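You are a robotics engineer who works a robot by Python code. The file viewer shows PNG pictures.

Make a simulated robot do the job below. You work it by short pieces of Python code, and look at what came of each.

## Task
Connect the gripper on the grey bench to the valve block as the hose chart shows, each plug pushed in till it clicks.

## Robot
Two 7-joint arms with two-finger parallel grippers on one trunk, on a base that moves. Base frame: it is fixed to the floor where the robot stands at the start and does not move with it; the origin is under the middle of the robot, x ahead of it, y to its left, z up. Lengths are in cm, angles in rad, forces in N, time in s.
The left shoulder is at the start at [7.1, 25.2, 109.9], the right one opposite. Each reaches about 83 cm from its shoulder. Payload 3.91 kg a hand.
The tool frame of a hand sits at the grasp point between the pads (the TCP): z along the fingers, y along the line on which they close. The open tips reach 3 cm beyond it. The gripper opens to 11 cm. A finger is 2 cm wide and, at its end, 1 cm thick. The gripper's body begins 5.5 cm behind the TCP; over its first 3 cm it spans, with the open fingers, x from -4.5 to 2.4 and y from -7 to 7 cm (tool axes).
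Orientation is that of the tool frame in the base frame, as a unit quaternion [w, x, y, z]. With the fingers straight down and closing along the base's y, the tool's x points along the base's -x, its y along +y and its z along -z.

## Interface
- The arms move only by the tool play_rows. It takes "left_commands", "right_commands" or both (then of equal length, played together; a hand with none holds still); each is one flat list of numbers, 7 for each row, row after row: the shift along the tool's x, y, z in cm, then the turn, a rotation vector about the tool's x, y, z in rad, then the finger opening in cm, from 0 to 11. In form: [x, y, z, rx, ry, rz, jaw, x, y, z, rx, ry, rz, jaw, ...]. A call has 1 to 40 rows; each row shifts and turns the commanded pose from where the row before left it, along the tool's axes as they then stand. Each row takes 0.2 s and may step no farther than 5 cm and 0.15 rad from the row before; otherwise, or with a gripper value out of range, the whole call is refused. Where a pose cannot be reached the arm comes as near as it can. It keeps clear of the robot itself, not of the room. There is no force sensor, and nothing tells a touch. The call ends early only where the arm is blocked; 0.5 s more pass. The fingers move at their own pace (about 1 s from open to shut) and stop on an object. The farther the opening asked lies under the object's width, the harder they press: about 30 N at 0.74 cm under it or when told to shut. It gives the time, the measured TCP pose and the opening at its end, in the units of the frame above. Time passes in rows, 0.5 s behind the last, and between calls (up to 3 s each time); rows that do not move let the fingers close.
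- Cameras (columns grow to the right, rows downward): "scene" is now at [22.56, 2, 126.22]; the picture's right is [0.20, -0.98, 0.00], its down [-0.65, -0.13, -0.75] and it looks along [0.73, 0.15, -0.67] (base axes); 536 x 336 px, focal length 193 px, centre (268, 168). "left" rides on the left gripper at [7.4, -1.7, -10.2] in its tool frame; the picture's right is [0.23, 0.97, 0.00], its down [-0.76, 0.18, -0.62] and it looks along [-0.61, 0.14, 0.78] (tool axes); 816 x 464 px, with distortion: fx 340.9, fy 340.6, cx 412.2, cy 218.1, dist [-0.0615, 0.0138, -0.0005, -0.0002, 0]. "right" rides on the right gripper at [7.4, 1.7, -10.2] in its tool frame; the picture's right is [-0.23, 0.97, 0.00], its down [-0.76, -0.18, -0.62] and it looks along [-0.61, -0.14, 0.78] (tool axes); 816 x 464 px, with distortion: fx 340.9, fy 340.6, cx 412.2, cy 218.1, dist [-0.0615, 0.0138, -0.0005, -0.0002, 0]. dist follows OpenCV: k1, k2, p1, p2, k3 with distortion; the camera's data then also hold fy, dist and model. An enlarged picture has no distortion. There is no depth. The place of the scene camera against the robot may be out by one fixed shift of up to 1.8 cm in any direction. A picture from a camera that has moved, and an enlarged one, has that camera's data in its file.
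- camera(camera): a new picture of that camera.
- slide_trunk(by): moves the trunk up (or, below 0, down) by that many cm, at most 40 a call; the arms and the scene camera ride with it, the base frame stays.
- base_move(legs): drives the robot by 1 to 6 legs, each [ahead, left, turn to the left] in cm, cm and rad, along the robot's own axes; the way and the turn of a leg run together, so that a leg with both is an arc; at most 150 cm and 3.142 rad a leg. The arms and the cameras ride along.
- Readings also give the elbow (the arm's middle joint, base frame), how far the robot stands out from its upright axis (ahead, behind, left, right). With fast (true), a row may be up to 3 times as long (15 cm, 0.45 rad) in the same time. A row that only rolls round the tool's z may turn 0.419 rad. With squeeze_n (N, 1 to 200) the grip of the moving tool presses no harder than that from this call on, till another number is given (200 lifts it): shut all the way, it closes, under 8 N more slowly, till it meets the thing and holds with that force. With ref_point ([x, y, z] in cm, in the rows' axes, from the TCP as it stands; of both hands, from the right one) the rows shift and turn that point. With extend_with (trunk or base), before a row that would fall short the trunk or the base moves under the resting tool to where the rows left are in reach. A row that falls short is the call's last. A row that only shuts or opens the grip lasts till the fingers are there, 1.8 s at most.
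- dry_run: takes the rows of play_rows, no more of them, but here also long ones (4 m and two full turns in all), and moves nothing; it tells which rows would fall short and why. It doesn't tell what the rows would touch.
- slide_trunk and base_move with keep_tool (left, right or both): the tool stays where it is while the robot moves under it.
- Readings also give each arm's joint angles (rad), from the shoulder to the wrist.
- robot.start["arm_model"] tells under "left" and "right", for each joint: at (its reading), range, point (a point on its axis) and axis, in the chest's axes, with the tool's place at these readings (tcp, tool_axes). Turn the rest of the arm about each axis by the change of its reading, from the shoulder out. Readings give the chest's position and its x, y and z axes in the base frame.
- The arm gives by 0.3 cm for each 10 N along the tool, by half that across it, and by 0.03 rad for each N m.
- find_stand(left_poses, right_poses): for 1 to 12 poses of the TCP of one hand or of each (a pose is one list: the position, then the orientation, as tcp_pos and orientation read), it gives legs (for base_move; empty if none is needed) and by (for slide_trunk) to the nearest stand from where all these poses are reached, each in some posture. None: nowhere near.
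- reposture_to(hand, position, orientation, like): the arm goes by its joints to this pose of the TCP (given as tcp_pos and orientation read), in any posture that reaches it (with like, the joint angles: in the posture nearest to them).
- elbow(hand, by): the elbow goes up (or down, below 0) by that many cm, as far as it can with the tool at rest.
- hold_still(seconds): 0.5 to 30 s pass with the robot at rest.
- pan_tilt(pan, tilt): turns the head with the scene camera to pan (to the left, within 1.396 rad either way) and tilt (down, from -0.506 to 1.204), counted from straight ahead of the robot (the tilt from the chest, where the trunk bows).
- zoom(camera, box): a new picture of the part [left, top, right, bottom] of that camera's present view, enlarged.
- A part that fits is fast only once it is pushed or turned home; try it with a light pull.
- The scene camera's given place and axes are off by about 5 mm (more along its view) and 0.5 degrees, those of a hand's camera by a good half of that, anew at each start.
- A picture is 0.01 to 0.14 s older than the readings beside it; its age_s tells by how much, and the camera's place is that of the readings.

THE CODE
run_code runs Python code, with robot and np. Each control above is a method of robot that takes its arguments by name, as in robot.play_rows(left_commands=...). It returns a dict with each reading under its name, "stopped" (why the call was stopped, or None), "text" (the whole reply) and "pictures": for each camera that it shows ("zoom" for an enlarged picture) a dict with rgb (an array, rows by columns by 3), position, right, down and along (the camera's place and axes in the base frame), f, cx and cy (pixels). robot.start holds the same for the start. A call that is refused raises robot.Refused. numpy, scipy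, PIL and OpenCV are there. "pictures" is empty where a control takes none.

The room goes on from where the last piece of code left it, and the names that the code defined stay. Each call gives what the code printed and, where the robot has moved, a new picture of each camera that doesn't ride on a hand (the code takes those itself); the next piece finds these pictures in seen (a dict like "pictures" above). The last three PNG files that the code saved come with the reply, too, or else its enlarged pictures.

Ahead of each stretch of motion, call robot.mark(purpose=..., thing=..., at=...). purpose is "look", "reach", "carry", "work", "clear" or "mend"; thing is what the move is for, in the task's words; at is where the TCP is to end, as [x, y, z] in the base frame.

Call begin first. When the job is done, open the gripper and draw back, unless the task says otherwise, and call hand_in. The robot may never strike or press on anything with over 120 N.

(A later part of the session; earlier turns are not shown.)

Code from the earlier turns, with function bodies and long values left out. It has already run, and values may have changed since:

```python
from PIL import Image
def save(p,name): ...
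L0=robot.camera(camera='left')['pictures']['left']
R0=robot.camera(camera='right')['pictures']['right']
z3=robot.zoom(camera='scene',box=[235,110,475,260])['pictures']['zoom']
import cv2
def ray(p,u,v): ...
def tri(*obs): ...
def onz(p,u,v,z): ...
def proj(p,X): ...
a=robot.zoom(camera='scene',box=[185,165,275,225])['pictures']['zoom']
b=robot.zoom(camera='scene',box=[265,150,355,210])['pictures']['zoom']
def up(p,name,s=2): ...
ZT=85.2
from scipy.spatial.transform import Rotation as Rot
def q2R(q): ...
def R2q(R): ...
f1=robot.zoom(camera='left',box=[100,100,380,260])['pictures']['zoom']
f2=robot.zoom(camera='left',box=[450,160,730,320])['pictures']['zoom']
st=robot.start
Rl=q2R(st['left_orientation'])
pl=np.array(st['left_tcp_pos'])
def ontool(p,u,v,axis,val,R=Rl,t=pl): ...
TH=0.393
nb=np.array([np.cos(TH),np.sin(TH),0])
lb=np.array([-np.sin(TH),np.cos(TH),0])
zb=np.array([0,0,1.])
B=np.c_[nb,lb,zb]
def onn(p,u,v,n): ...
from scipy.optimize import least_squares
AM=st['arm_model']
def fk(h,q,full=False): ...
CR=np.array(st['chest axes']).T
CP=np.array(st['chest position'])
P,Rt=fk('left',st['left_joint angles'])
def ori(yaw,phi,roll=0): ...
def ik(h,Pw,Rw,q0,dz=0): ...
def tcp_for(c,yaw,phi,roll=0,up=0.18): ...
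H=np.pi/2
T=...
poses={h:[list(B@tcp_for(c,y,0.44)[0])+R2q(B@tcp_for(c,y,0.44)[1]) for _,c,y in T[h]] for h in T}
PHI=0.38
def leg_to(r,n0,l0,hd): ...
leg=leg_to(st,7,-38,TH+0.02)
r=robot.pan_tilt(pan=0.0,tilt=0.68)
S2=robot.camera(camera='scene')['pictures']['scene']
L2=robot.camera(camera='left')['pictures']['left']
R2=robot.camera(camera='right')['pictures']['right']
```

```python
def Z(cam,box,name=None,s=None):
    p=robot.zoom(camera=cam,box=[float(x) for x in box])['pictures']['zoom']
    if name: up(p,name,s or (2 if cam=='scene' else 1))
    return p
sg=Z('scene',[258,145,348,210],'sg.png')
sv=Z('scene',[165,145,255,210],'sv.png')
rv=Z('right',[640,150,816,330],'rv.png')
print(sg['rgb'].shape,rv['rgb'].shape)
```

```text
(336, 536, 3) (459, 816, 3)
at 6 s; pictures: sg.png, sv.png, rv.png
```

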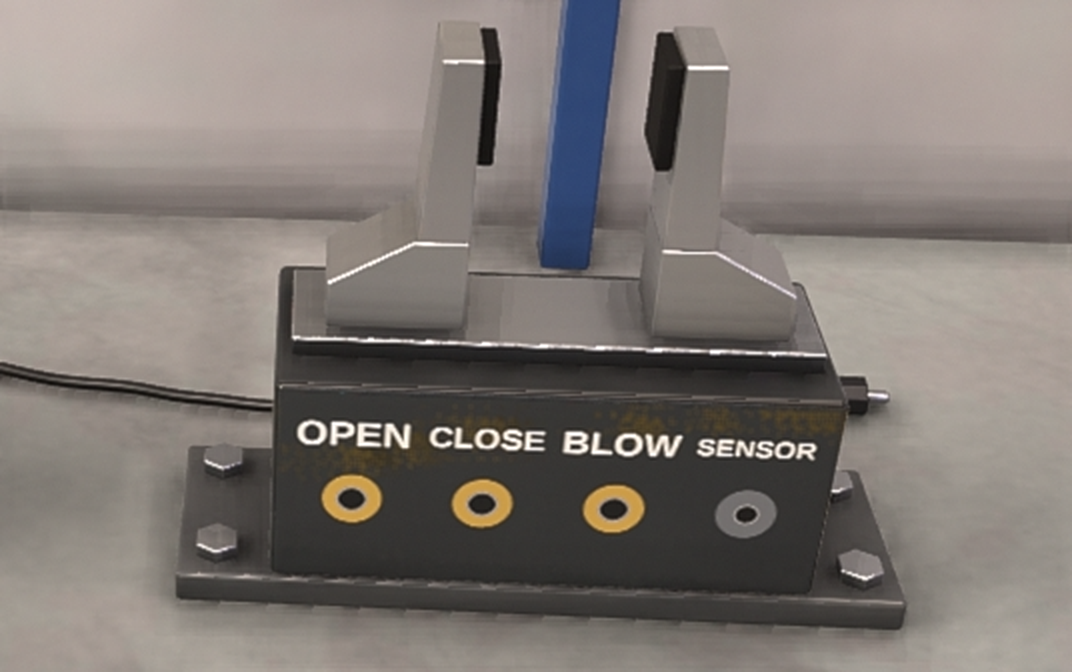

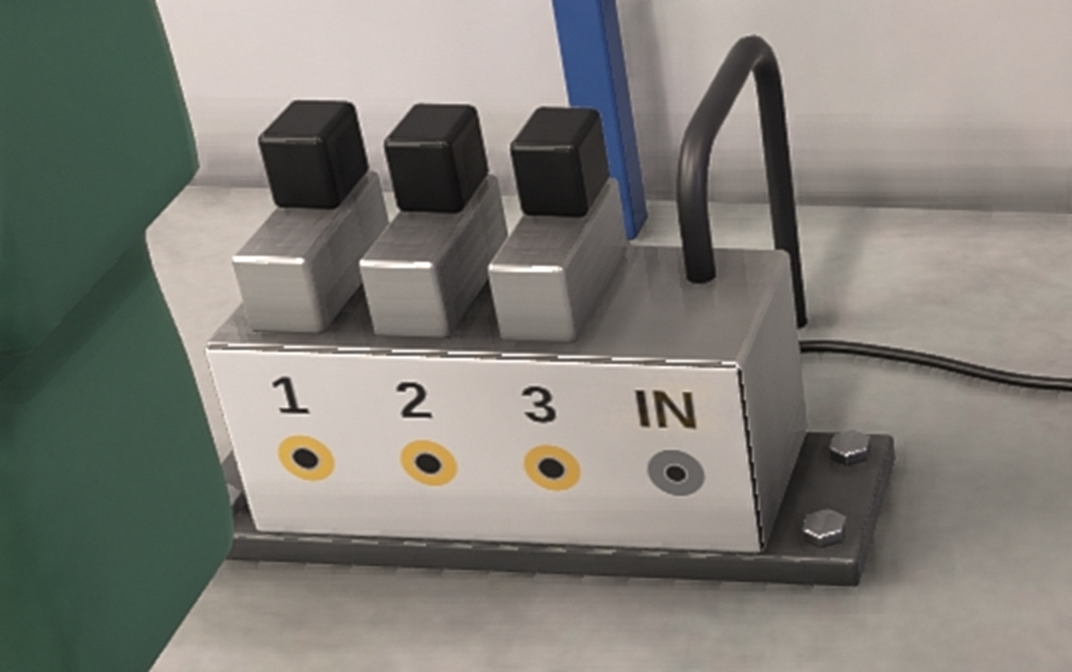

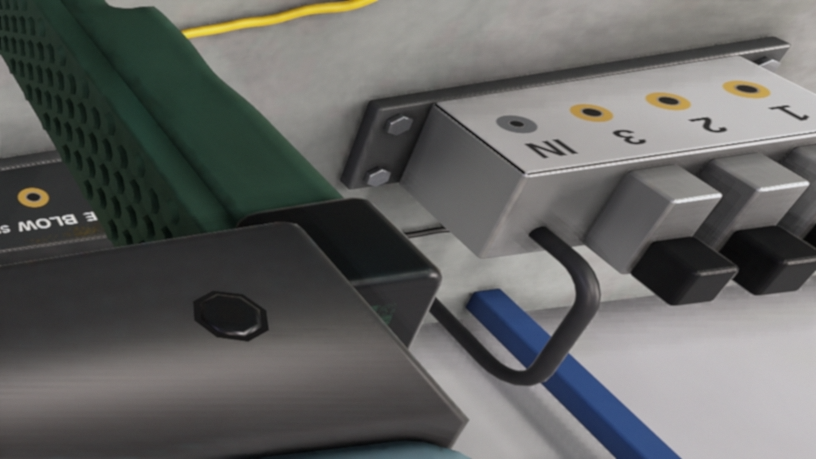

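```python
def toB(X): return B.T@np.array(X,float)
def toW(X): return B@np.array(X,float)
def zat(cam,base,Xb,half=None,name=None,s=None):
    u,v=proj(base,toW(Xb))
    W,Hh=(536,336) if cam=='scene' else (816,464)
    hw=half or (45 if cam=='scene' else 68);hh=hw*Hh/W
    u=np.clip(u,hw,W-hw);v=np.clip(v,hh,Hh-hh)
    return Z(cam,[u-hw,v-hh,u+hw,v+hh],name,s)
def socket_px(p,Xb,dbg=False):
    # centre of the coloured ring / hole by ellipse fit of the dark hole
    u,v=proj(p,toW(Xb));d=np.linalg.norm(toW(Xb)-p['position']);rad=p['f']/d
    im=cv2.GaussianBlur(np.asarray(p['rgb']).astype(np.float32),(0,0),0.8);g=im.max(2)
    yy,xx=np.mgrid[:g.shape[0],:g.shape[1]];win=(xx-u)**2+(yy-v)**2<(1.6*rad)**2
    if win.sum()<50: return None
    best=None
    lo=np.percentile(g[win],1);hi=np.percentile(g[win],95)
    m=((g<lo+0.3*(hi-lo))).astype(np.uint8)
    n,lab,stt,cen=cv2.connectedComponentsWithStats(m)
    for i in range(1,n):
        ar=stt[i,4]/rad**2
        if 0.05<ar<0.75 and stt[i,2]<1.2*rad and stt[i,3]<1.2*rad:
            dd=np.hypot(*(cen[i]-[u,v]))/rad
            if dd<1.1 and (best is None or dd<best[0]): best=(dd,cen[i],ar)
    return None if best is None else best[1]
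SK={'1':(80.6,-7.1,89.07),'2':(80.6,-11.15,89.07),'3':(80.6,-15.2,89.07),'IN':(80.6,-19.25,89.07),'OPEN':(80.6,-39.55,89.07),'CLOSE':(80.6,-43.6,89.07),'BLOW':(80.6,-47.7,89.07),'SENSOR':(80.6,-51.75,89.07)}
lv=Z('left',[340,220,480,300],'lv.png');lg=Z('left',[200,205,340,285]);rg=Z('right',[470,185,610,265],'rg.png')
for nme,p in dict(a=a,b=b,sv=sv,sg=sg,rv=rv,lv=lv,lg=lg,rg=rg).items():
    print(nme,{k:(None if (x:=socket_px(p,X)) is None else (x.round(1),onn(p,*x,80.6)[1:])) for k,X in SK.items() if socket_px(p,X) is not None})
print('foot',toB(onz(sv,801/2,325/2,ZT)),'cable',toB(onz(sv,802/2,345/2,ZT+.2)),'post',toB(onz(sg,565/2,268/2,ZT)),toB(onz(sv,635/2,238/2,ZT)))
print('black R',[toB(onz(sg,u/2,v/2,ZT+.6)) for u,v in[(868,397),(890,397)]])
print('base back',toB(onz(sg,190/2,447/2,ZT+.8)),toB(onz(sv,893/2,436/2,ZT+.8)))
```

```text
a {'1': (array([193.5, 248.9]), array([-7.08, 89.11])), '2': (array([259.6, 237.7]), array([-11.12,  89.11])), '3': (array([323.7, 226.9]), array([-15.16,  89.11])), 'IN': (array([386. , 216.3]), array([-19.22,  89.11]))}
b {'OPEN': (array([223.7, 252.1]), array([-39.53,  89.1 ])), 'CLOSE': (array([276.3, 243. ]), array([-43.62,  89.1 ])), 'BLOW': (array([327.2, 234.5]), array([-47.68,  89.1 ])), 'SENSOR': (array([377.1, 226. ]), array([-51.78,  89.1 ]))}
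sv {'1': (array([152.3, 228.9]), array([-7.13, 89.18])), '2': (array([213.6, 231.2]), array([-11.17,  89.19])), '3': (array([275.4, 233.9]), array([-15.21,  89.17])), 'IN': (array([337.4, 236.3]), array([-19.24,  89.17]))}
sg {'OPEN': (array([175.3, 249. ]), array([-39.52,  89.15])), 'CLOSE': (array([240.5, 251.7]), array([-43.59,  89.14])), 'BLOW': (array([306.3, 254.2]), array([-47.67,  89.14])), 'SENSOR': (array([372.7, 256.8]), array([-51.75,  89.14]))}
rv {'CLOSE': (array([ 88.7, 187.7]), array([-43.98,  89.24])), 'BLOW': (array([ 33. , 196.6]), array([-47.42,  89.23]))}
lv {'IN': (array([250.9, 304.9]), array([-19.35,  88.98]))}
lg {'OPEN': (array([423.4, 276.4]), array([-39.67,  88.66])), 'CLOSE': (array([289.9, 253.4]), array([-43.77,  88.6 ])), 'BLOW': (array([138.9, 245.2]), array([-48.  ,  89.26]))}
rg {'BLOW': (array([495.5, 246.6]), array([-47.42,  89.26])), 'SENSOR': (array([345.4, 269.3]), array([-51.41,  89.21]))}
foot [ 95.3 -19.9  85.2] cable [ 93.62 -20.31  85.4 ] post [101.39 -48.74  85.2 ] [101.46 -11.55  85.2 ]
black R [array([ 92.02, -58.71,  85.8 ]), array([ 92.07, -59.51,  85.8 ])]
base back [ 87.15 -34.12  86.  ] [ 87.22 -24.95  86.  ]
at 6 s; pictures: lv.png, rg.png
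```

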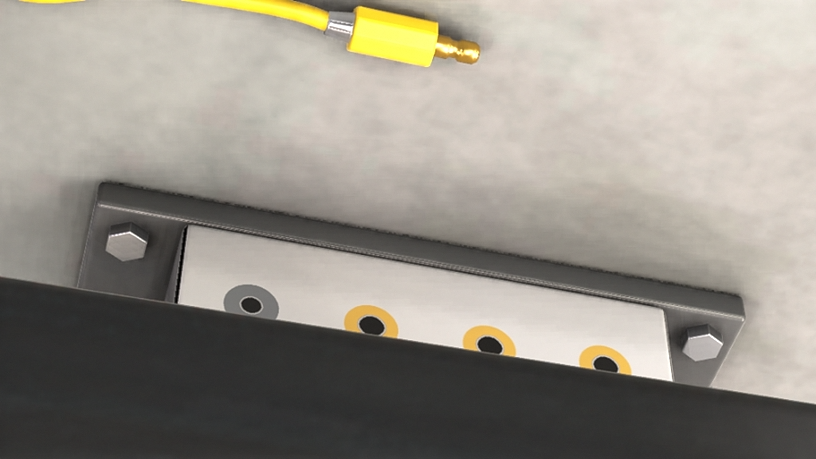

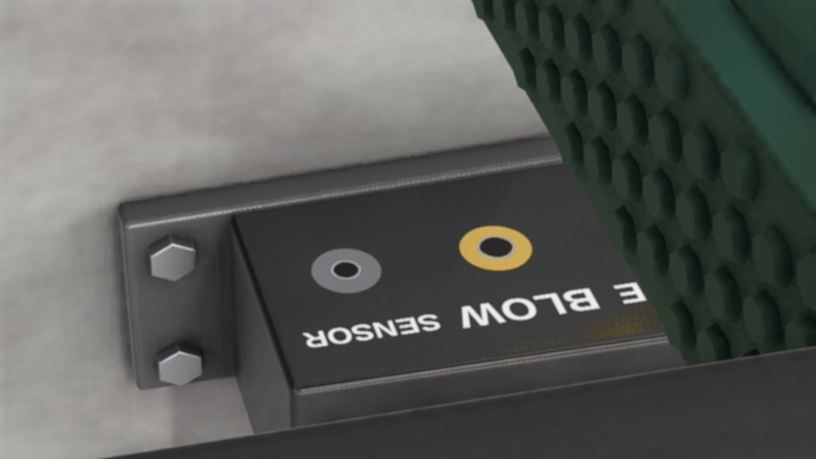

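```python
from scipy.spatial import ConvexHull
def projN(p,X):
    r=np.asarray(X,float)-p['position'];c=np.c_[r@p['right'],r@p['down'],r@p['along']]
    if p.get('dist') is not None:
        K=np.array([[p['f'],0,p['cx']],[0,p.get('fy',p['f']),p['cy']],[0,0,1]])
        return cv2.projectPoints(c,np.zeros(3),np.zeros(3),K,np.array(p['dist'],float))[0].reshape(-1,2)
    return np.c_[p['cx']+p['f']*c[:,0]/c[:,2],p['cy']+p['f']*c[:,1]/c[:,2]]
def prism(c,yaw,w=1.5,L=2.6,pitch=0):
    a=np.array([np.cos(yaw)*np.cos(pitch),np.sin(yaw)*np.cos(pitch),np.sin(pitch)]);s=np.array([-np.sin(yaw),np.cos(yaw),0]);u=np.cross(a,s)
    r=w/2/np.cos(np.pi/8);an=np.pi/8+np.arange(8)*np.pi/4
    ring=r*(np.outer(np.cos(an),s)+np.outer(np.sin(an),u))
    return np.r_[c+ring+a*L/2,c+ring-a*L/2]
def cmask(p,col):
    hsv=cv2.cvtColor(cv2.GaussianBlur(np.asarray(p['rgb']).astype(np.uint8),(0,0),0.8),cv2.COLOR_RGB2HSV).astype(int);h,s,v=hsv[...,0],hsv[...,1],hsv[...,2]
    if col=='red': m=((h<8)|(h>170))&(s>120)&(v>60)
    if col=='blue': m=(h>98)&(h<120)&(s>105)&(v>60)
    if col=='yel': m=(h>20)&(h<34)&(s>105)&(v>120)
    if col=='blk': m=(v<85)&(s<70)
    return m.astype(np.uint8)
def hull_dist(H2,pts):
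    eq=ConvexHull(H2).equations
    return (pts@eq[:,:2].T+eq[:,2]).max(1)
def contour_pts(p,col,c,yaw,w,L,tol=0.45):
    H2=projN(p,prism(c,yaw,w,L)@B.T);sc=p['f']/((toW(c)-p['position'])@p['along'])
    m=cmask(p,col);cs,_=cv2.findContours(m,cv2.RETR_EXTERNAL,cv2.CHAIN_APPROX_NONE)
    pts=np.concatenate([x[:,0] for x in cs]).astype(float)
    d=hull_dist(H2,pts)/sc
    pts=pts[np.abs(d)<tol]
    # drop the parts near pin and ferrule
    a=np.array([np.cos(yaw),np.sin(yaw),0]);keep=np.ones(len(pts),bool)
    for t,rr in [(L/2+x,0.42) for x in (0,.3,.6,.9)]+[(-L/2-x,0.5) for x in (0,.3,.6,.9)]:
        u=projN(p,[toW(c+a*t)])[0];keep&=np.linalg.norm(pts-u,axis=1)>rr*sc
    return pts[keep],sc
def fit_plug(ps,col,c,yaw,w=1.5,L=2.6,free=(0,1,3),show=None):
    x=np.r_[c,yaw,w,L].astype(float);free=list(free)
    for tol in (0.6,0.35,0.2,0.15):
        D=[contour_pts(p,col,x[:3],x[3],x[4],x[5],tol) for p in ps]
        def f(y):
            xx=x.copy();xx[free]=y;V=prism(xx[:3],xx[3],xx[4],xx[5])@B.T
            return np.concatenate([(hull_dist(projN(p,V),pts)+0.5)/sc for p,(pts,sc) in zip(ps,D)])
        s=least_squares(f,x[free],loss='soft_l1',f_scale=0.03,diff_step=1e-5);x[free]=s.x
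    if show:
        ims=[]
        for p,(pts,sc) in zip(ps,D):
            im=np.asarray(p['rgb']).astype(np.uint8).copy();H2=projN(p,prism(x[:3],x[3],x[4],x[5])@B.T)
            cv2.polylines(im,[H2[ConvexHull(H2).vertices].round().astype(np.int32)],True,(255,0,255),1)
            for q in pts.astype(int): im[q[1],q[0]]=(0,255,0)
            ims.append(cv2.resize(im,(816,459)))
        Image.fromarray(np.vstack(ims)).save(show)
    return x,float(np.median(np.abs(s.fun)))
PL={('yel','left'):((71.6,-16.8,85.95),H),('yel','right'):((70.7,-73,85.95),-H),('blue','left'):((52.5,-12.8,85.95),H),('blue','right'):((57.6,-69,85.95),-H),('red','left'):((47.4,-9.7,85.95),H),('red','right'):((49,-66.1,85.95),-H)}
np.set_printoptions(precision=3,suppress=True)
VW={}
for k,(c,y) in PL.items():
    cams=[('scene',S2),('left',L2)]+([('right',R2)] if k not in [('blue','left'),('red','left')] else [])
    VW[k]=[zat(cm,bp,c) for cm,bp in cams]
    print(k)
    for p in VW[k]:
        try: print('   ',fit_plug([p],k[0],c,y,free=(0,1,3,4,5)))
        except Exception as ex: print('   fail',ex)
    print('  all',fit_plug(VW[k],k[0],c,y,free=(0,1,2,3,4,5),show='fit_%s_%s.png'%k if k[0]=='yel' else None))
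```

```text
('yel', 'left')
    (array([ 70.847, -16.963,  85.95 ,   1.561,   1.416,   2.423]), 0.014134292577965911)
    (array([ 70.862, -16.867,  85.95 ,   1.546,   1.397,   2.557]), 0.0077251050811142415)
    (array([ 71.595, -17.378,  85.95 ,   1.551,   1.371,   2.434]), 0.00718079572856762)
  all (array([ 73.409, -15.389,  83.039,   1.475,   1.452,   4.679]), 0.05073201186246267)
('yel', 'right')
    (array([ 70.027, -72.628,  85.95 ,  -1.582,   1.411,   2.51 ]), 0.011557266581968316)
    (array([ 261.472, -121.369,   85.95 ,   -1.512,  288.409,   13.658]), 0.05629469461742616)
    (array([ 75.591, -81.461,  85.95 ,  -1.001,   1.299,  20.55 ]), 0.05948453144401663)
  all (array([  68.885, -132.388,   85.005,   -1.597,    0.776,  146.372]), 0.04487665513978471)
('blue', 'left')
    (array([ 51.753, -13.125,  85.95 ,   1.66 ,   1.334,   2.488]), 0.010546065358966825)
    (array([ 51.933, -12.763,  85.95 ,   1.651,   1.347,   2.53 ]), 0.006729787617246018)
  all (array([ 52.543, -12.313,  84.409,   1.657,   1.388,   2.615]), 0.015794409824769828)
('blue', 'right')
    (array([ 56.916, -68.445,  85.95 ,  -1.474,   1.344,   2.481]), 0.010066997656116813)
    (array([179.881, -95.954,  85.95 ,  -1.498, 202.773,  19.649]), 0.014086189150473168)
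    (array([ 58.828, -84.869,  85.95 ,  -1.486,   1.348,  36.355]), 0.00606313608383885)
  all (array([ 58.328, -67.904,  83.715,  -1.758,   1.125,   7.407]), 0.06227244209250167)
('red', 'left')
    (array([ 46.825, -10.08 ,  85.95 ,   1.594,   1.361,   2.506]), 0.009997342488371674)
    (array([47.037, -9.657, 85.95 ,  1.587,  1.364,  2.523]), 0.006635421156059085)
  all (array([47.712, -8.741, 83.659,  1.594,  1.43 ,  2.884]), 0.012132563820892653)
('red', 'right')
    (array([ 48.368, -65.563,  85.95 ,  -1.548,   1.369,   2.547]), 0.009287964373467966)
    (array([ 49.608, -66.118,  85.95 ,  -1.525,   2.495,   3.299]), 0.06767294095162225)
    (array([ 49.001, -65.17 ,  85.95 ,  -1.552,   1.348,   2.564]), 0.005295888481687134)
  all (array([ 49.012, -65.655,  85.93 ,  -1.553,   1.348,   3.527]), 0.007074874390075723)
at 6 s; pictures: fit_yel_left.png, fit_yel_right.png
```

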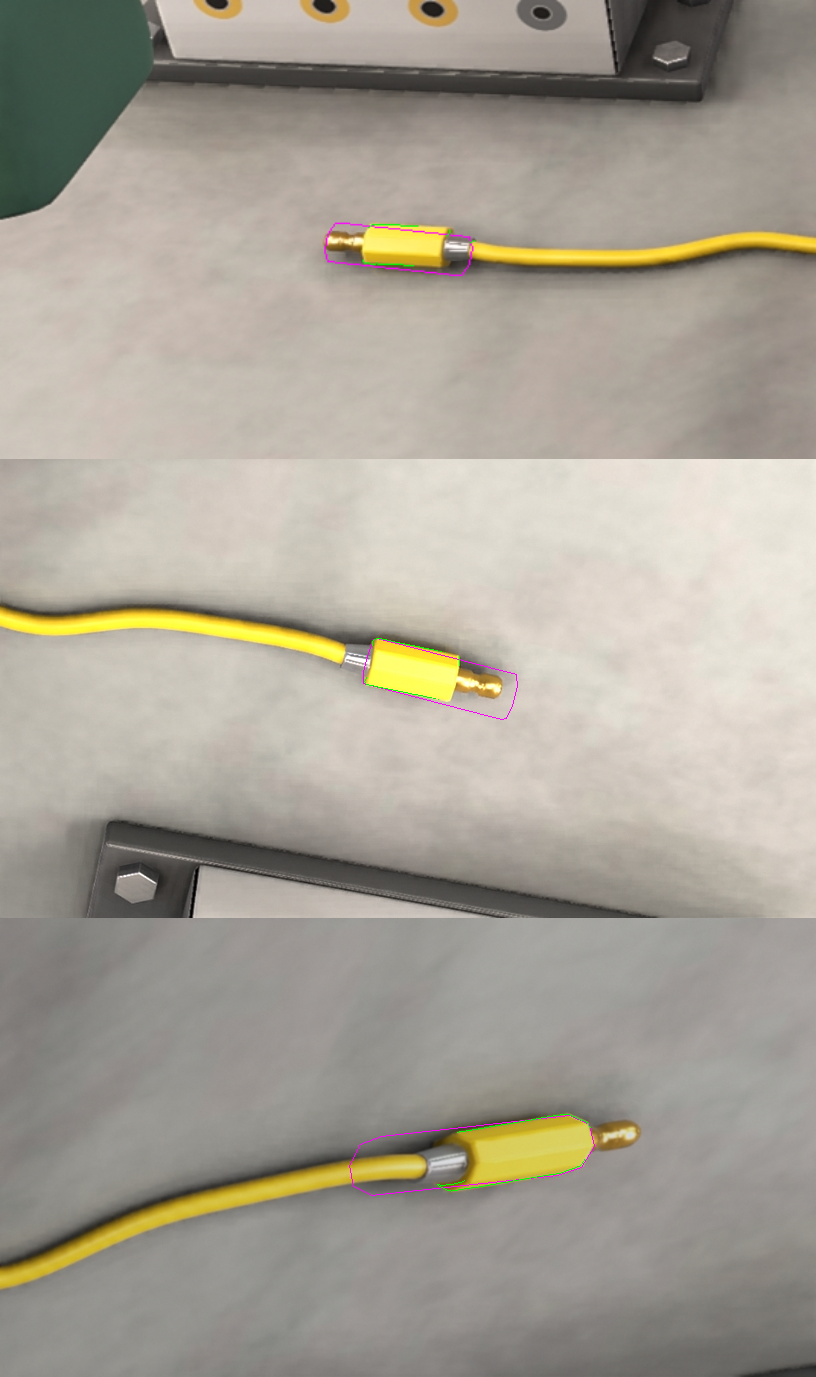

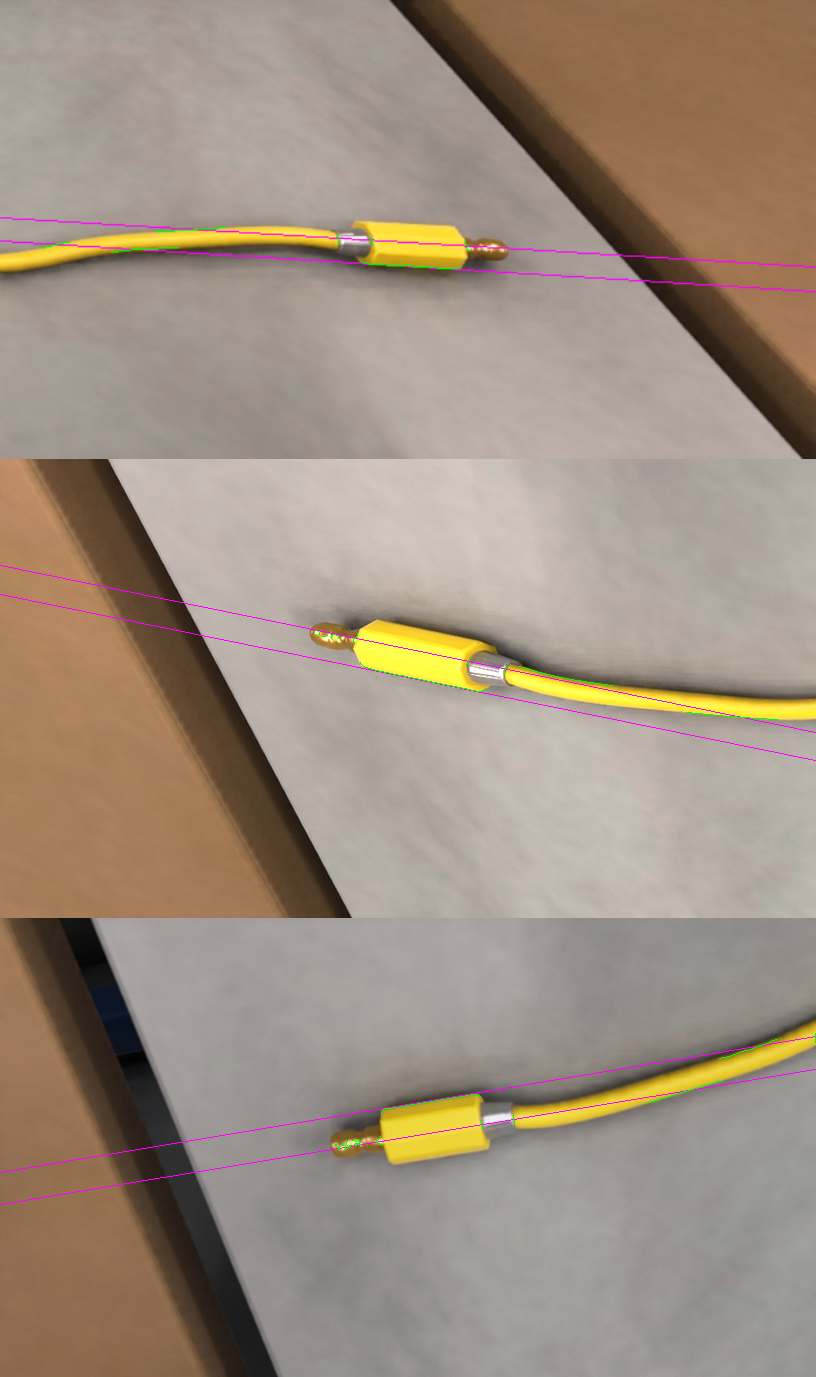

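```python
def init_plug(p,col,c):
    sc=p['f']/((toW(c)-p['position'])@p['along']);k=max(3,int(0.95*sc))
    m=cv2.morphologyEx(cv2.morphologyEx(cmask(p,col),cv2.MORPH_CLOSE,np.ones((3,3),np.uint8)),cv2.MORPH_OPEN,cv2.getStructuringElement(cv2.MORPH_ELLIPSE,(k,k)))
    n,lab,stt,cen=cv2.connectedComponentsWithStats(m);u=proj(p,toW(c))
    i=1+np.argmin(np.linalg.norm(cen[1:]-u,axis=1))
    return toB(onz(p,*cen[i],c[2]))
def meas_plug(p,col,c,yaw,w=1.38,L=2.5,free=(0,1,3),show=None):
    c0=init_plug(p,col,c)
    return fit_plug([p],col,c0,yaw,w,L,free,show)
OBS=[]  # (cam, picture, feature, u, v)
for k,(c,y) in PL.items():
    cams=['scene','left','right']
    print(k)
    ex=[('scene',z3)]+([('left',L0)] )+([('right',R0)] )
    for cm,p in list(zip(cams,VW[k]))+ex:
        u=proj(p,toW(c))
        if (cm,k)==('left',('yel','right')) and p is L0: continue
        if (cm,k)==('right',('yel','right')) and p is R0: continue
        try:
            x,e_=meas_plug(p,k[0],np.array(c),y);print('   ',cm,x,round(e_,3))
            if np.linalg.norm(x[:2]-c[:2])<2: OBS.append((cm,p,k,*proj(p,toW(x[:3]))))
        except Exception as ex_: print('   fail',cm,ex_)
for cm,p,ks in [('scene',a,'1 2 3 IN'),('scene',b,'OPEN CLOSE BLOW SENSOR'),('scene',sv,'1 2 3 IN'),('scene',sg,'OPEN CLOSE BLOW SENSOR'),('left',lv,'IN'),('left',lg,'OPEN CLOSE'),('right',rg,'BLOW SENSOR')]:
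    for k in ks.split(): OBS.append((cm,p,k,*socket_px(p,SK[k])))
for k,(u,v) in {'IN':(516,124),'3':(591,112.5),'2':(668,101),'1':(746,89)}.items(): OBS.append(('right',rv,k,u,v))
for k,(u,v) in {'3':(371,325.5),'2':(489,345)}.items(): OBS.append(('left',lv,k,u,v))
for k,(u,v) in {'1':(775,211),'2':(747,222),'3':(720,233)}.items(): OBS.append(('right',R0,k,u,v))
rf1=Z('right',[190,160,350,250],'rf1.png');rf2=Z('right',[490,110,650,200],'rf2.png')
```

```text
('yel', 'left')
    scene [ 70.846 -16.978  85.95    1.561   1.38    2.5  ] 0.018
    left [ 70.861 -16.861  85.95    1.543   1.38    2.5  ] 0.011
    right [ 71.593 -17.398  85.95    1.547   1.38    2.5  ] 0.008
    scene [ 71.524 -16.653  85.95    1.551   1.38    2.5  ] 0.037
    left [ 70.68  -16.606  85.95    1.341   1.38    2.5  ] 0.021
   fail right attempt to get argmin of an empty sequence
('yel', 'right')
    scene [ 70.026 -72.635  85.95   -1.579   1.38    2.5  ] 0.017
    left [ 69.285 -71.96   85.95   -1.604   1.38    2.5  ] 0.008
    right [ 70.257 -72.208  85.95   -1.595   1.38    2.5  ] 0.007
    scene [ 70.721 -73.109  85.95   -1.727   1.38    2.5  ] 0.016
('blue', 'left')
    scene [ 51.756 -13.132  85.95    1.661   1.38    2.5  ] 0.026
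    left [ 51.933 -12.76   85.95    1.65    1.38    2.5  ] 0.017
    scene [ 52.341 -12.72   85.95    1.652   1.38    2.5  ] 0.034
    left [ 51.93  -12.967  85.95    1.565   1.38    2.5  ] 0.031
    right [ 52.363 -12.913  85.95    1.632   1.38    2.5  ] 0.027
('blue', 'right')
    scene [ 56.917 -68.418  85.95   -1.478   1.38    2.5  ] 0.021
    left [ 56.428 -67.779  85.95   -1.486   1.38    2.5  ] 0.022
    right [ 57.4   -68.023  85.95   -1.485   1.38    2.5  ] 0.016
    scene [ 57.567 -68.191  85.95   -1.554   1.38    2.5  ] 0.034
    left [ 56.547 -67.18   85.95   -1.687   1.38    2.5  ] 0.021
    right [ 56.873 -67.52   85.95   -1.534   1.38    2.5  ] 0.016
('red', 'left')
    scene [ 46.825 -10.083  85.95    1.594   1.38    2.5  ] 0.013
    left [47.037 -9.656 85.95   1.587  1.38   2.5  ] 0.01
    scene [47.355 -9.623 85.95   1.571  1.38   2.5  ] 0.027
    left [47.084 -9.817 85.95   1.601  1.38   2.5  ] 0.039
    right [47.499 -9.988 85.95   1.603  1.38   2.5  ] 0.039
('red', 'right')
    scene [ 48.369 -65.567  85.95   -1.548   1.38    2.5  ] 0.011
    left [ 47.986 -64.918  85.95   -1.553   1.38    2.5  ] 0.014
    right [ 49.002 -65.174  85.95   -1.551   1.38    2.5  ] 0.02
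    scene [ 48.936 -65.426  85.95   -1.556   1.38    2.5  ] 0.037
    left [ 48.015 -64.353  85.95   -1.654   1.38    2.5  ] 0.026
    right [ 48.436 -65.35   85.95   -1.574   1.38    2.5  ] 0.018
at 6 s; pictures: rf1.png, rf2.png
```

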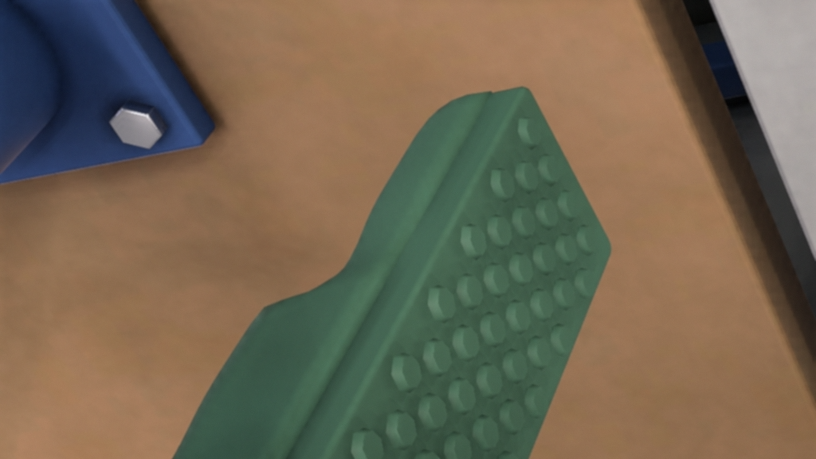

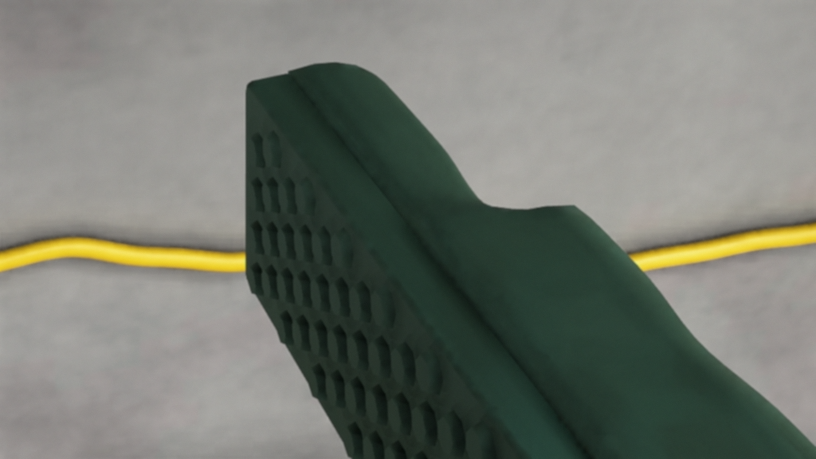

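```python
def corr(p,x):
    Rc=np.c_[p['right'],p['down'],p['along']];u,_,vt=np.linalg.svd(Rc);Rc=u@vt
    q=dict(p);q['position']=np.array(p['position'])+Rc@x[:3];R2_=Rc@Rot.from_rotvec(x[3:6]).as_matrix()
    q['right'],q['down'],q['along']=R2_.T;return q
def uvn(p,u,v):
    if p.get('dist') is not None:
        K=np.array([[p['f'],0,p['cx']],[0,p.get('fy',p['f']),p['cy']],[0,0,1]])
        return cv2.undistortPoints(np.array([[[u,v]]],float),K,np.array(p['dist'],float))[0,0]
    return np.array([(u-p['cx'])/p['f'],(v-p['cy'])/p['f']])
def camtool(h):
    s=1 if h=='left' else -1
    al=np.array([-0.6073,s*0.1408,0.7819]);rt=np.array([s*0.2265,0.974,0]);rt-=al*(rt@al)/(al@al);al/=np.linalg.norm(al);rt/=np.linalg.norm(rt)
    return al,rt
cur=r
print(Rl.T@(L0['position']-pl),q2R(st['right_orientation']).T@(R0['position']-st['right_tcp_pos']))
for h,p in(('left',L2),('right',R2)):
    R_=q2R(cur[h+'_orientation']);print(R_.T@(p['position']-cur[h+'_tcp_pos']),R_.T@p['along'],R_.T@p['right'])
def toolcam(p,h):
    s=1 if h=='left' else -1;al,rt=camtool(h);q=dict(p)
    q.update(position=np.array([7.36,-s*1.7,-10.17]),along=al,right=rt,down=np.cross(al,rt));return q
FO=[('left',toolcam(f1,'left'),(1,-1),540,62),('left',toolcam(f1,'left'),(-1,-1),541,179),('left',toolcam(f2,'left'),(1,1),246,42),('left',toolcam(f2,'left'),(-1,1),197,135),
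    ('right',toolcam(rf1,'right'),(1,-1),528,86),('right',toolcam(rf1,'right'),(-1,-1),612,248),('right',toolcam(rf2,'right'),(1,1),246,83),('right',toolcam(rf2,'right'),(-1,1),246,279)]
CAL={c:np.zeros(6) for c in('scene','left','right')}
def bundle(OBS,verbose=True):
    keys=sorted({o[2] for o in OBS},key=str);X0={k:np.array(SK[k] if k in SK else PL[k][0],float) for k in keys}
    cams=['scene','left','right']
    poses=sorted({(o[0],)+tuple(np.round(o[1]['position'],1)) for o in OBS})
    pre=[(o[0],o[1],keys.index(o[2]),uvn(o[1],o[3],o[4]),poses.index((o[0],)+tuple(np.round(o[1]['position'],1))),np.hypot(0.5/o[1]['f'],0.0003)*(3 if o[1]['f']<700 else 1)) for o in OBS]
    nk=len(keys)
    def f(x):
        C={c:x[6*i:6*i+6] for i,c in enumerate(cams)};fg=x[18:21];X=x[21:21+3*nk].reshape(-1,3);D=x[21+3*nk:].reshape(-1,6);out=[];cache={}
        for cm,p,ki,m,pi,sg_ in pre:
            if id(p) not in cache: cache[id(p)]=corr(p,C[cm]+D[pi])
            q=cache[id(p)];d=toW(X[ki])-q['position'];z=d@q['along']
            out+=list((np.array([d@q['right'],d@q['down']])/z-m)/np.hypot(sg_,0.02/z))
        for cm,p,(sx,sy),u,v in FO:
            q=corr(p,C[cm]);d=np.array([sx*fg[0],sy*fg[1],fg[2]])-q['position'];z=d@q['along']
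            out+=list((np.array([d@q['right'],d@q['down']])/z-uvn(p,u,v))/0.0025)
        out+=list(C['scene']/[1,1,1,.008,.008,.008])
        for c in cams[1:]: out+=list(C[c]/[.2,.2,.3,.005,.005,.005])
        out+=list((fg-[0.97,5.5,2.97])/[.08,.05,.06]);out+=list((D/[.04,.04,.04,.001,.001,.001]).ravel())
        sk=[i for i,k in enumerate(keys) if k in SK];pk=[i for i,k in enumerate(keys) if k not in SK]
        out+=list((X[sk,2]-X[sk,2].mean())/0.02)+list((X[pk,2]-X[pk,2].mean())/0.03)
        A_=np.c_[np.ones(len(sk)),X[sk,1]];out+=list((X[sk,0]-A_@np.linalg.lstsq(A_,X[sk,0],rcond=None)[0])/0.02)
        return np.array(out)
    x0=np.r_[np.concatenate([CAL[c] for c in cams]),0.97,5.5,2.97,np.concatenate([X0[k] for k in keys]),np.zeros(6*len(poses))]
    s=least_squares(f,x0,loss='soft_l1',x_scale='jac',max_nfev=40);x=s.x
    sd=np.sqrt(np.diag(np.linalg.inv(s.jac.T@s.jac)))
    for i,c in enumerate(cams): CAL[c]=x[6*i:6*i+6]
    F={k:x[21+3*i:24+3*i] for i,k in enumerate(keys)}
    if verbose:
        for i,c in enumerate(cams): print(c,CAL[c],sd[6*i:6*i+6])
        print('finger',x[18:21],'med res',np.median(np.abs(s.fun[:2*len(pre)])),'finger res',s.fun[2*len(pre):2*len(pre)+2*len(FO)].round(1))
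        for i,k in enumerate(keys): print(k,F[k],sd[21+3*i:24+3*i])
    return F
F=bundle(OBS)
```

```text
[  7.32   -1.8   -10.052] [  7.29    1.65  -10.247]
[  7.436  -1.726 -10.266] [-0.605  0.14   0.784] [0.226 0.974 0.   ]
[  7.121   1.648 -10.17 ] [-0.608 -0.142  0.781] [-0.226  0.974  0.001]
scene [-0.178  0.181  0.599 -0.     0.003  0.007] [0.117 0.127 0.126 0.002 0.002 0.002]
left [-0.002 -0.109  0.336 -0.004  0.001 -0.004] [0.036 0.056 0.134 0.003 0.002 0.002]
right [-0.084 -0.047 -0.24   0.005 -0.001 -0.001] [0.034 0.064 0.134 0.003 0.002 0.002]
finger [0.955 5.49  2.968] med res 0.18140001327564018 finger res [-0.1 -0.1 -0.2 -0.7  0.8  0.2 -0.   0.2  0.2 -0.1  0.4  0.  -0.2  0.1
 -0.3  0.2]
('blue', 'left') [ 52.437 -12.632  85.291] [0.112 0.083 0.183]
('blue', 'right') [ 57.203 -68.16   85.287] [0.129 0.079 0.182]
('red', 'left') [47.488 -9.529 85.291] [0.109 0.09  0.183]
('red', 'right') [ 48.658 -65.267  85.289] [0.119 0.071 0.179]
('yel', 'left') [ 71.615 -16.666  85.287] [0.144 0.087 0.183]
('yel', 'right') [ 70.256 -72.404  85.293] [0.158 0.097 0.186]
1 [80.82  -7.19  89.102] [0.157 0.103 0.193]
2 [ 80.769 -11.206  89.103] [0.154 0.097 0.192]
3 [ 80.724 -15.228  89.101] [0.151 0.091 0.192]
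BLOW [ 80.325 -47.375  89.098] [0.151 0.073 0.193]
CLOSE [ 80.375 -43.361  89.101] [0.15  0.077 0.193]
IN [ 80.676 -19.245  89.102] [0.149 0.087 0.192]
OPEN [ 80.425 -39.341  89.101] [0.148 0.077 0.193]
SENSOR [ 80.274 -51.398  89.099] [0.154 0.075 0.193]
at 6 s; pictures: none, as the robot has not moved
```

```python
from scipy.spatial.transform import Slerp
from scipy.interpolate import PchipInterpolator
CMD={}
def sync(r,hs=('left','right')):
    for h in hs: CMD[h]=[toB(r[h+'_tcp_pos']),B.T@q2R(r[h+'_orientation']),CMD[h][2] if h in CMD else 11.0]
sync(cur)
def make_path(h,wps,vmax,wmax):
    W=[CMD[h]]+[list(w) for w in wps]
    s=[0]
    for u,v in zip(W[:-1],W[1:]):
        s.append(s[-1]+max(np.linalg.norm(v[0]-u[0])/vmax,Rot.from_matrix(u[1].T@v[1]).magnitude()/wmax,abs(v[2]-u[2])/2.2,0.05))
    return W,np.array(s)
def sample(W,s,t):
    P=np.array([w[0] for w in W]);J=np.array([w[2] for w in W])
    Pp=PchipInterpolator(s,P)(t) if len(W)>2 else P[0]+np.outer(t/s[-1],P[1]-P[0])
    return Pp,Slerp(s,Rot.from_matrix(np.array([w[1] for w in W])))(np.clip(t,0,s[-1])).as_matrix(),np.interp(t,s,J)
def rows_for(goals,vmax=3.2,wmax=0.11,nmin=2,ease=True):
    paths={h:make_path(h,w,vmax,wmax) for h,w in goals.items()}
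    if len(paths)==2 and len(goals['left'])==len(goals['right']):
        ds=np.maximum(*[np.diff(p[1]) for p in paths.values()]);s=np.r_[0,np.cumsum(ds)]
        paths={h:(p[0],s) for h,p in paths.items()}
    N=max(nmin,int(np.ceil(max(p[1][-1] for p in paths.values())))+(2 if ease else 0))
    while True:
        v=np.ones(N)
        if ease and N>=4: v[0]=v[-1]=0.35;v[1]=v[-2]=0.75
        u=np.r_[0,np.cumsum(v)]/v.sum();out={};ok=True;traj={}
        for h,(W,s) in paths.items():
            P,Rm,J=sample(W,s,u*s[-1]);rows=[];traj[h]=(P,Rm,J)
            for i in range(N):
                d=Rm[i].T@(P[i+1]-P[i]);w=Rot.from_matrix(Rm[i].T@Rm[i+1]).as_rotvec()
                ok&=np.linalg.norm(d)<4.9 and np.linalg.norm(w)<0.147
                rows+=[float(x) for x in (*d,*w,np.clip(J[i+1],0,11))]
            out[h+'_commands']=rows
        if ok: return out,traj
        N+=1
def show(r):
    print('t',r.get('time_s'),'stopped',r['stopped'])
    for h in('left','right'):
        P=toB(r[h+'_tcp_pos']);R_=B.T@q2R(r[h+'_orientation'])
        print(' ',h,'tcp',P.round(2),'err',(P-CMD[h][0]).round(2),'rot err',Rot.from_matrix(R_@CMD[h][1].T).as_rotvec().round(3),'jaw',r[h+'_grip_width'],'q',np.round(r[h+'_joint angles'],2))
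def move(goals,dry=False,vmax=3.2,wmax=0.11,nmin=2,ease=True,**kw):
    global cur
    rows,traj=rows_for(goals,vmax,wmax,nmin,ease)
    if dry:
        r=robot.dry_run(**rows);print(len(list(rows.values())[0])//7,'rows:',r['text']);return traj
    r=robot.play_rows(**rows,**kw);cur=r
    for h,w in goals.items(): CMD[h]=[np.array(w[-1][0],float),w[-1][1],w[-1][2]]
    show(r)
    if r['stopped']: print(r['text'])
    return r
PHI=0.38
def grasp_pose(c,yaw,phi=None,back=0.0,clear=0.15,w=1.4):
    phi=PHI if phi is None else phi
    R=ori(yaw,phi);a=np.array([np.cos(yaw),np.sin(yaw),0])
    tip=np.array(c,float)-a*back+zb*(-w/2+clear+np.sin(phi)*0.97)
    return tip-3*R[:,2],R
YAW={('yel','left'):1.55,('yel','right'):-1.59,('blue','left'):1.65,('blue','right'):-1.485,('red','left'):1.59,('red','right'):-1.55}
goals={}
for h in('left','right'):
    c=F[('yel',h)].copy();c[2]=85.7
    P,R_=grasp_pose(c,YAW[('yel',h)]);goals[h]=[(P+zb*5.5,R_,4.0)]
    print(h,CMD[h][0],P)
tr=move(goals,dry=True)
```

```text
left [ 40.582 -23.297 121.99 ] [ 71.592 -17.779  88.296]
right [ 49.82 -63.37 118.99] [ 70.277 -71.291  88.296]
17 rows: every row is in reach
at 6 s; pictures: scene
```

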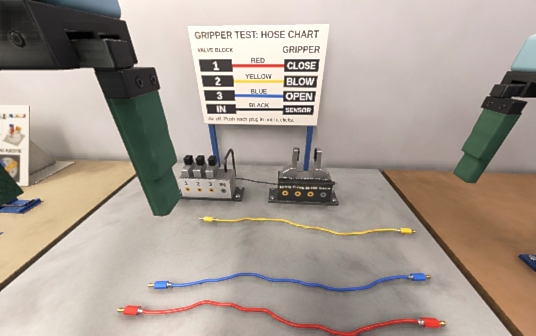

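```python
def mark(purpose,thing,Pb): robot.mark(purpose=purpose,thing=thing,at=[float(x) for x in toW(Pb)])
mark('reach','yellow hose plugs',goals['left'][0][0]-zb*5.5)
move(goals)
def pics():
    global Lp,Rp,Sp
    Lp=robot.camera(camera='left')['pictures']['left']; Rp=robot.camera(camera='right')['pictures']['right'];Sp=robot.camera(camera='scene')['pictures']['scene']
    Image.fromarray(np.vstack([Lp['rgb'],Rp['rgb']]).astype(np.uint8)).save('LR.png')
    return {'left':Lp,'right':Rp,'scene':Sp}
PP=pics()
```

```text
t 10.5 stopped None
  left tcp [ 71.61 -17.9   93.87] err [ 0.02 -0.12  0.07] rot err [-0.001  0.001  0.   ] jaw 4.02 q [ 2.26  0.24 -1.89  1.01  1.58 -1.68  2.27]
  right tcp [ 70.36 -71.14  93.72] err [ 0.08  0.15 -0.08] rot err [ 0.002  0.    -0.002] jaw 4.01 q [ 2.26  0.58 -1.86  1.2   1.47 -1.67  2.18]
at 11 s; pictures: scene, LR.png
```

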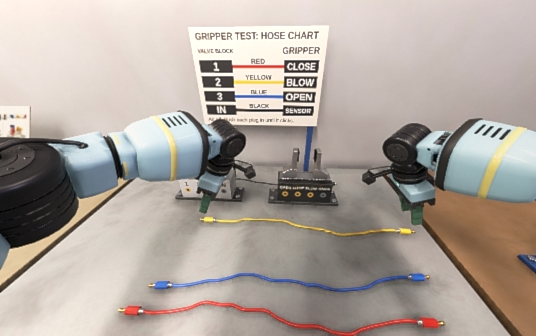

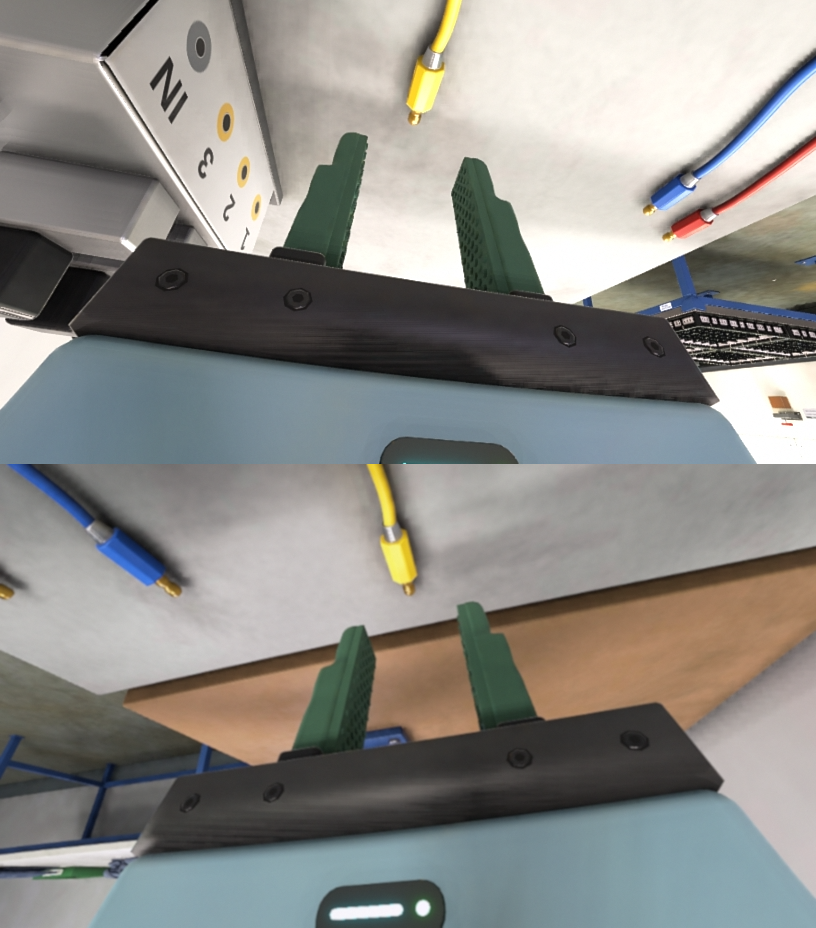

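```python
def add_plug(h,base,k,show=None):
    c=F[k].copy();p=zat(h,base,c)
    x,e_=meas_plug(p,k[0],c,YAW[k],free=(0,1,3,4,5),show=show)
    x2,e2=fit_plug([p],k[0],x[:3],x[3],x[4],x[5],free=(0,1,3,4,5))
    OBS.append((h,p,k,*proj(p,toW(x2[:3]))));print(h,k,x2,round(e2,3));return p,x2
for h,k in [('left',('yel','left')),('left',('blue','left')),('left',('red','left')),('right',('yel','right')),('right',('blue','right'))]:
    try: add_plug(h,PP[h],k,show='fit_%s.png'%h if k[0]=='yel' else None)
    except Exception as ex: print(h,k,ex)
for k in('IN','3','2','1'):
    p=zat('left',Lp,F[k]);x=socket_px(p,F[k]);print(k,x,None if x is None else onn(corr(p,CAL['left']),*x,F[k][0]))
    if x is not None: OBS.append(('left',p,k,*x))
for h in('left','right'):
    R_=toW(CMD[h][1]);print(R_.T@(PP[h]['position']-toW(CMD[h][0])),R_.T@(PP[h]['position']-cur[h+'_tcp_pos']))
hl=Z('scene',[150,100,310,230],'hl.png');hr=Z('scene',[330,110,490,245],'hr.png')
```

```text
left ('yel', 'left') [ 71.352 -16.69   85.287   1.543   1.434   2.571] 0.004
left ('blue', 'left') [ 51.538 -12.407  85.291   1.64    1.393   2.544] 0.013
left ('red', 'left') [46.409 -9.171 85.291  1.545  1.381  2.54 ] 0.012
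right ('yel', 'right') [ 69.844 -72.931  85.293  -1.599   1.406   2.561] 0.003
right ('blue', 'right') [ 56.653 -68.59   85.287  -1.489   1.407   2.576] 0.003
IN [402.912 231.743] [ 80.676 -18.997  88.972]
3 [410.104 246.003] [ 80.724 -14.839  88.989]
2 [411.725 250.004] [ 80.769 -10.678  89.   ]
1 [413.179 249.628] [80.82  -6.505 89.007]
[  7.538  -1.727 -10.478] [  7.453  -1.701 -10.364]
[  7.424   1.722 -10.238] [  7.253   1.641 -10.252]
at 11 s; pictures: fit_right.png, hl.png, hr.png
```

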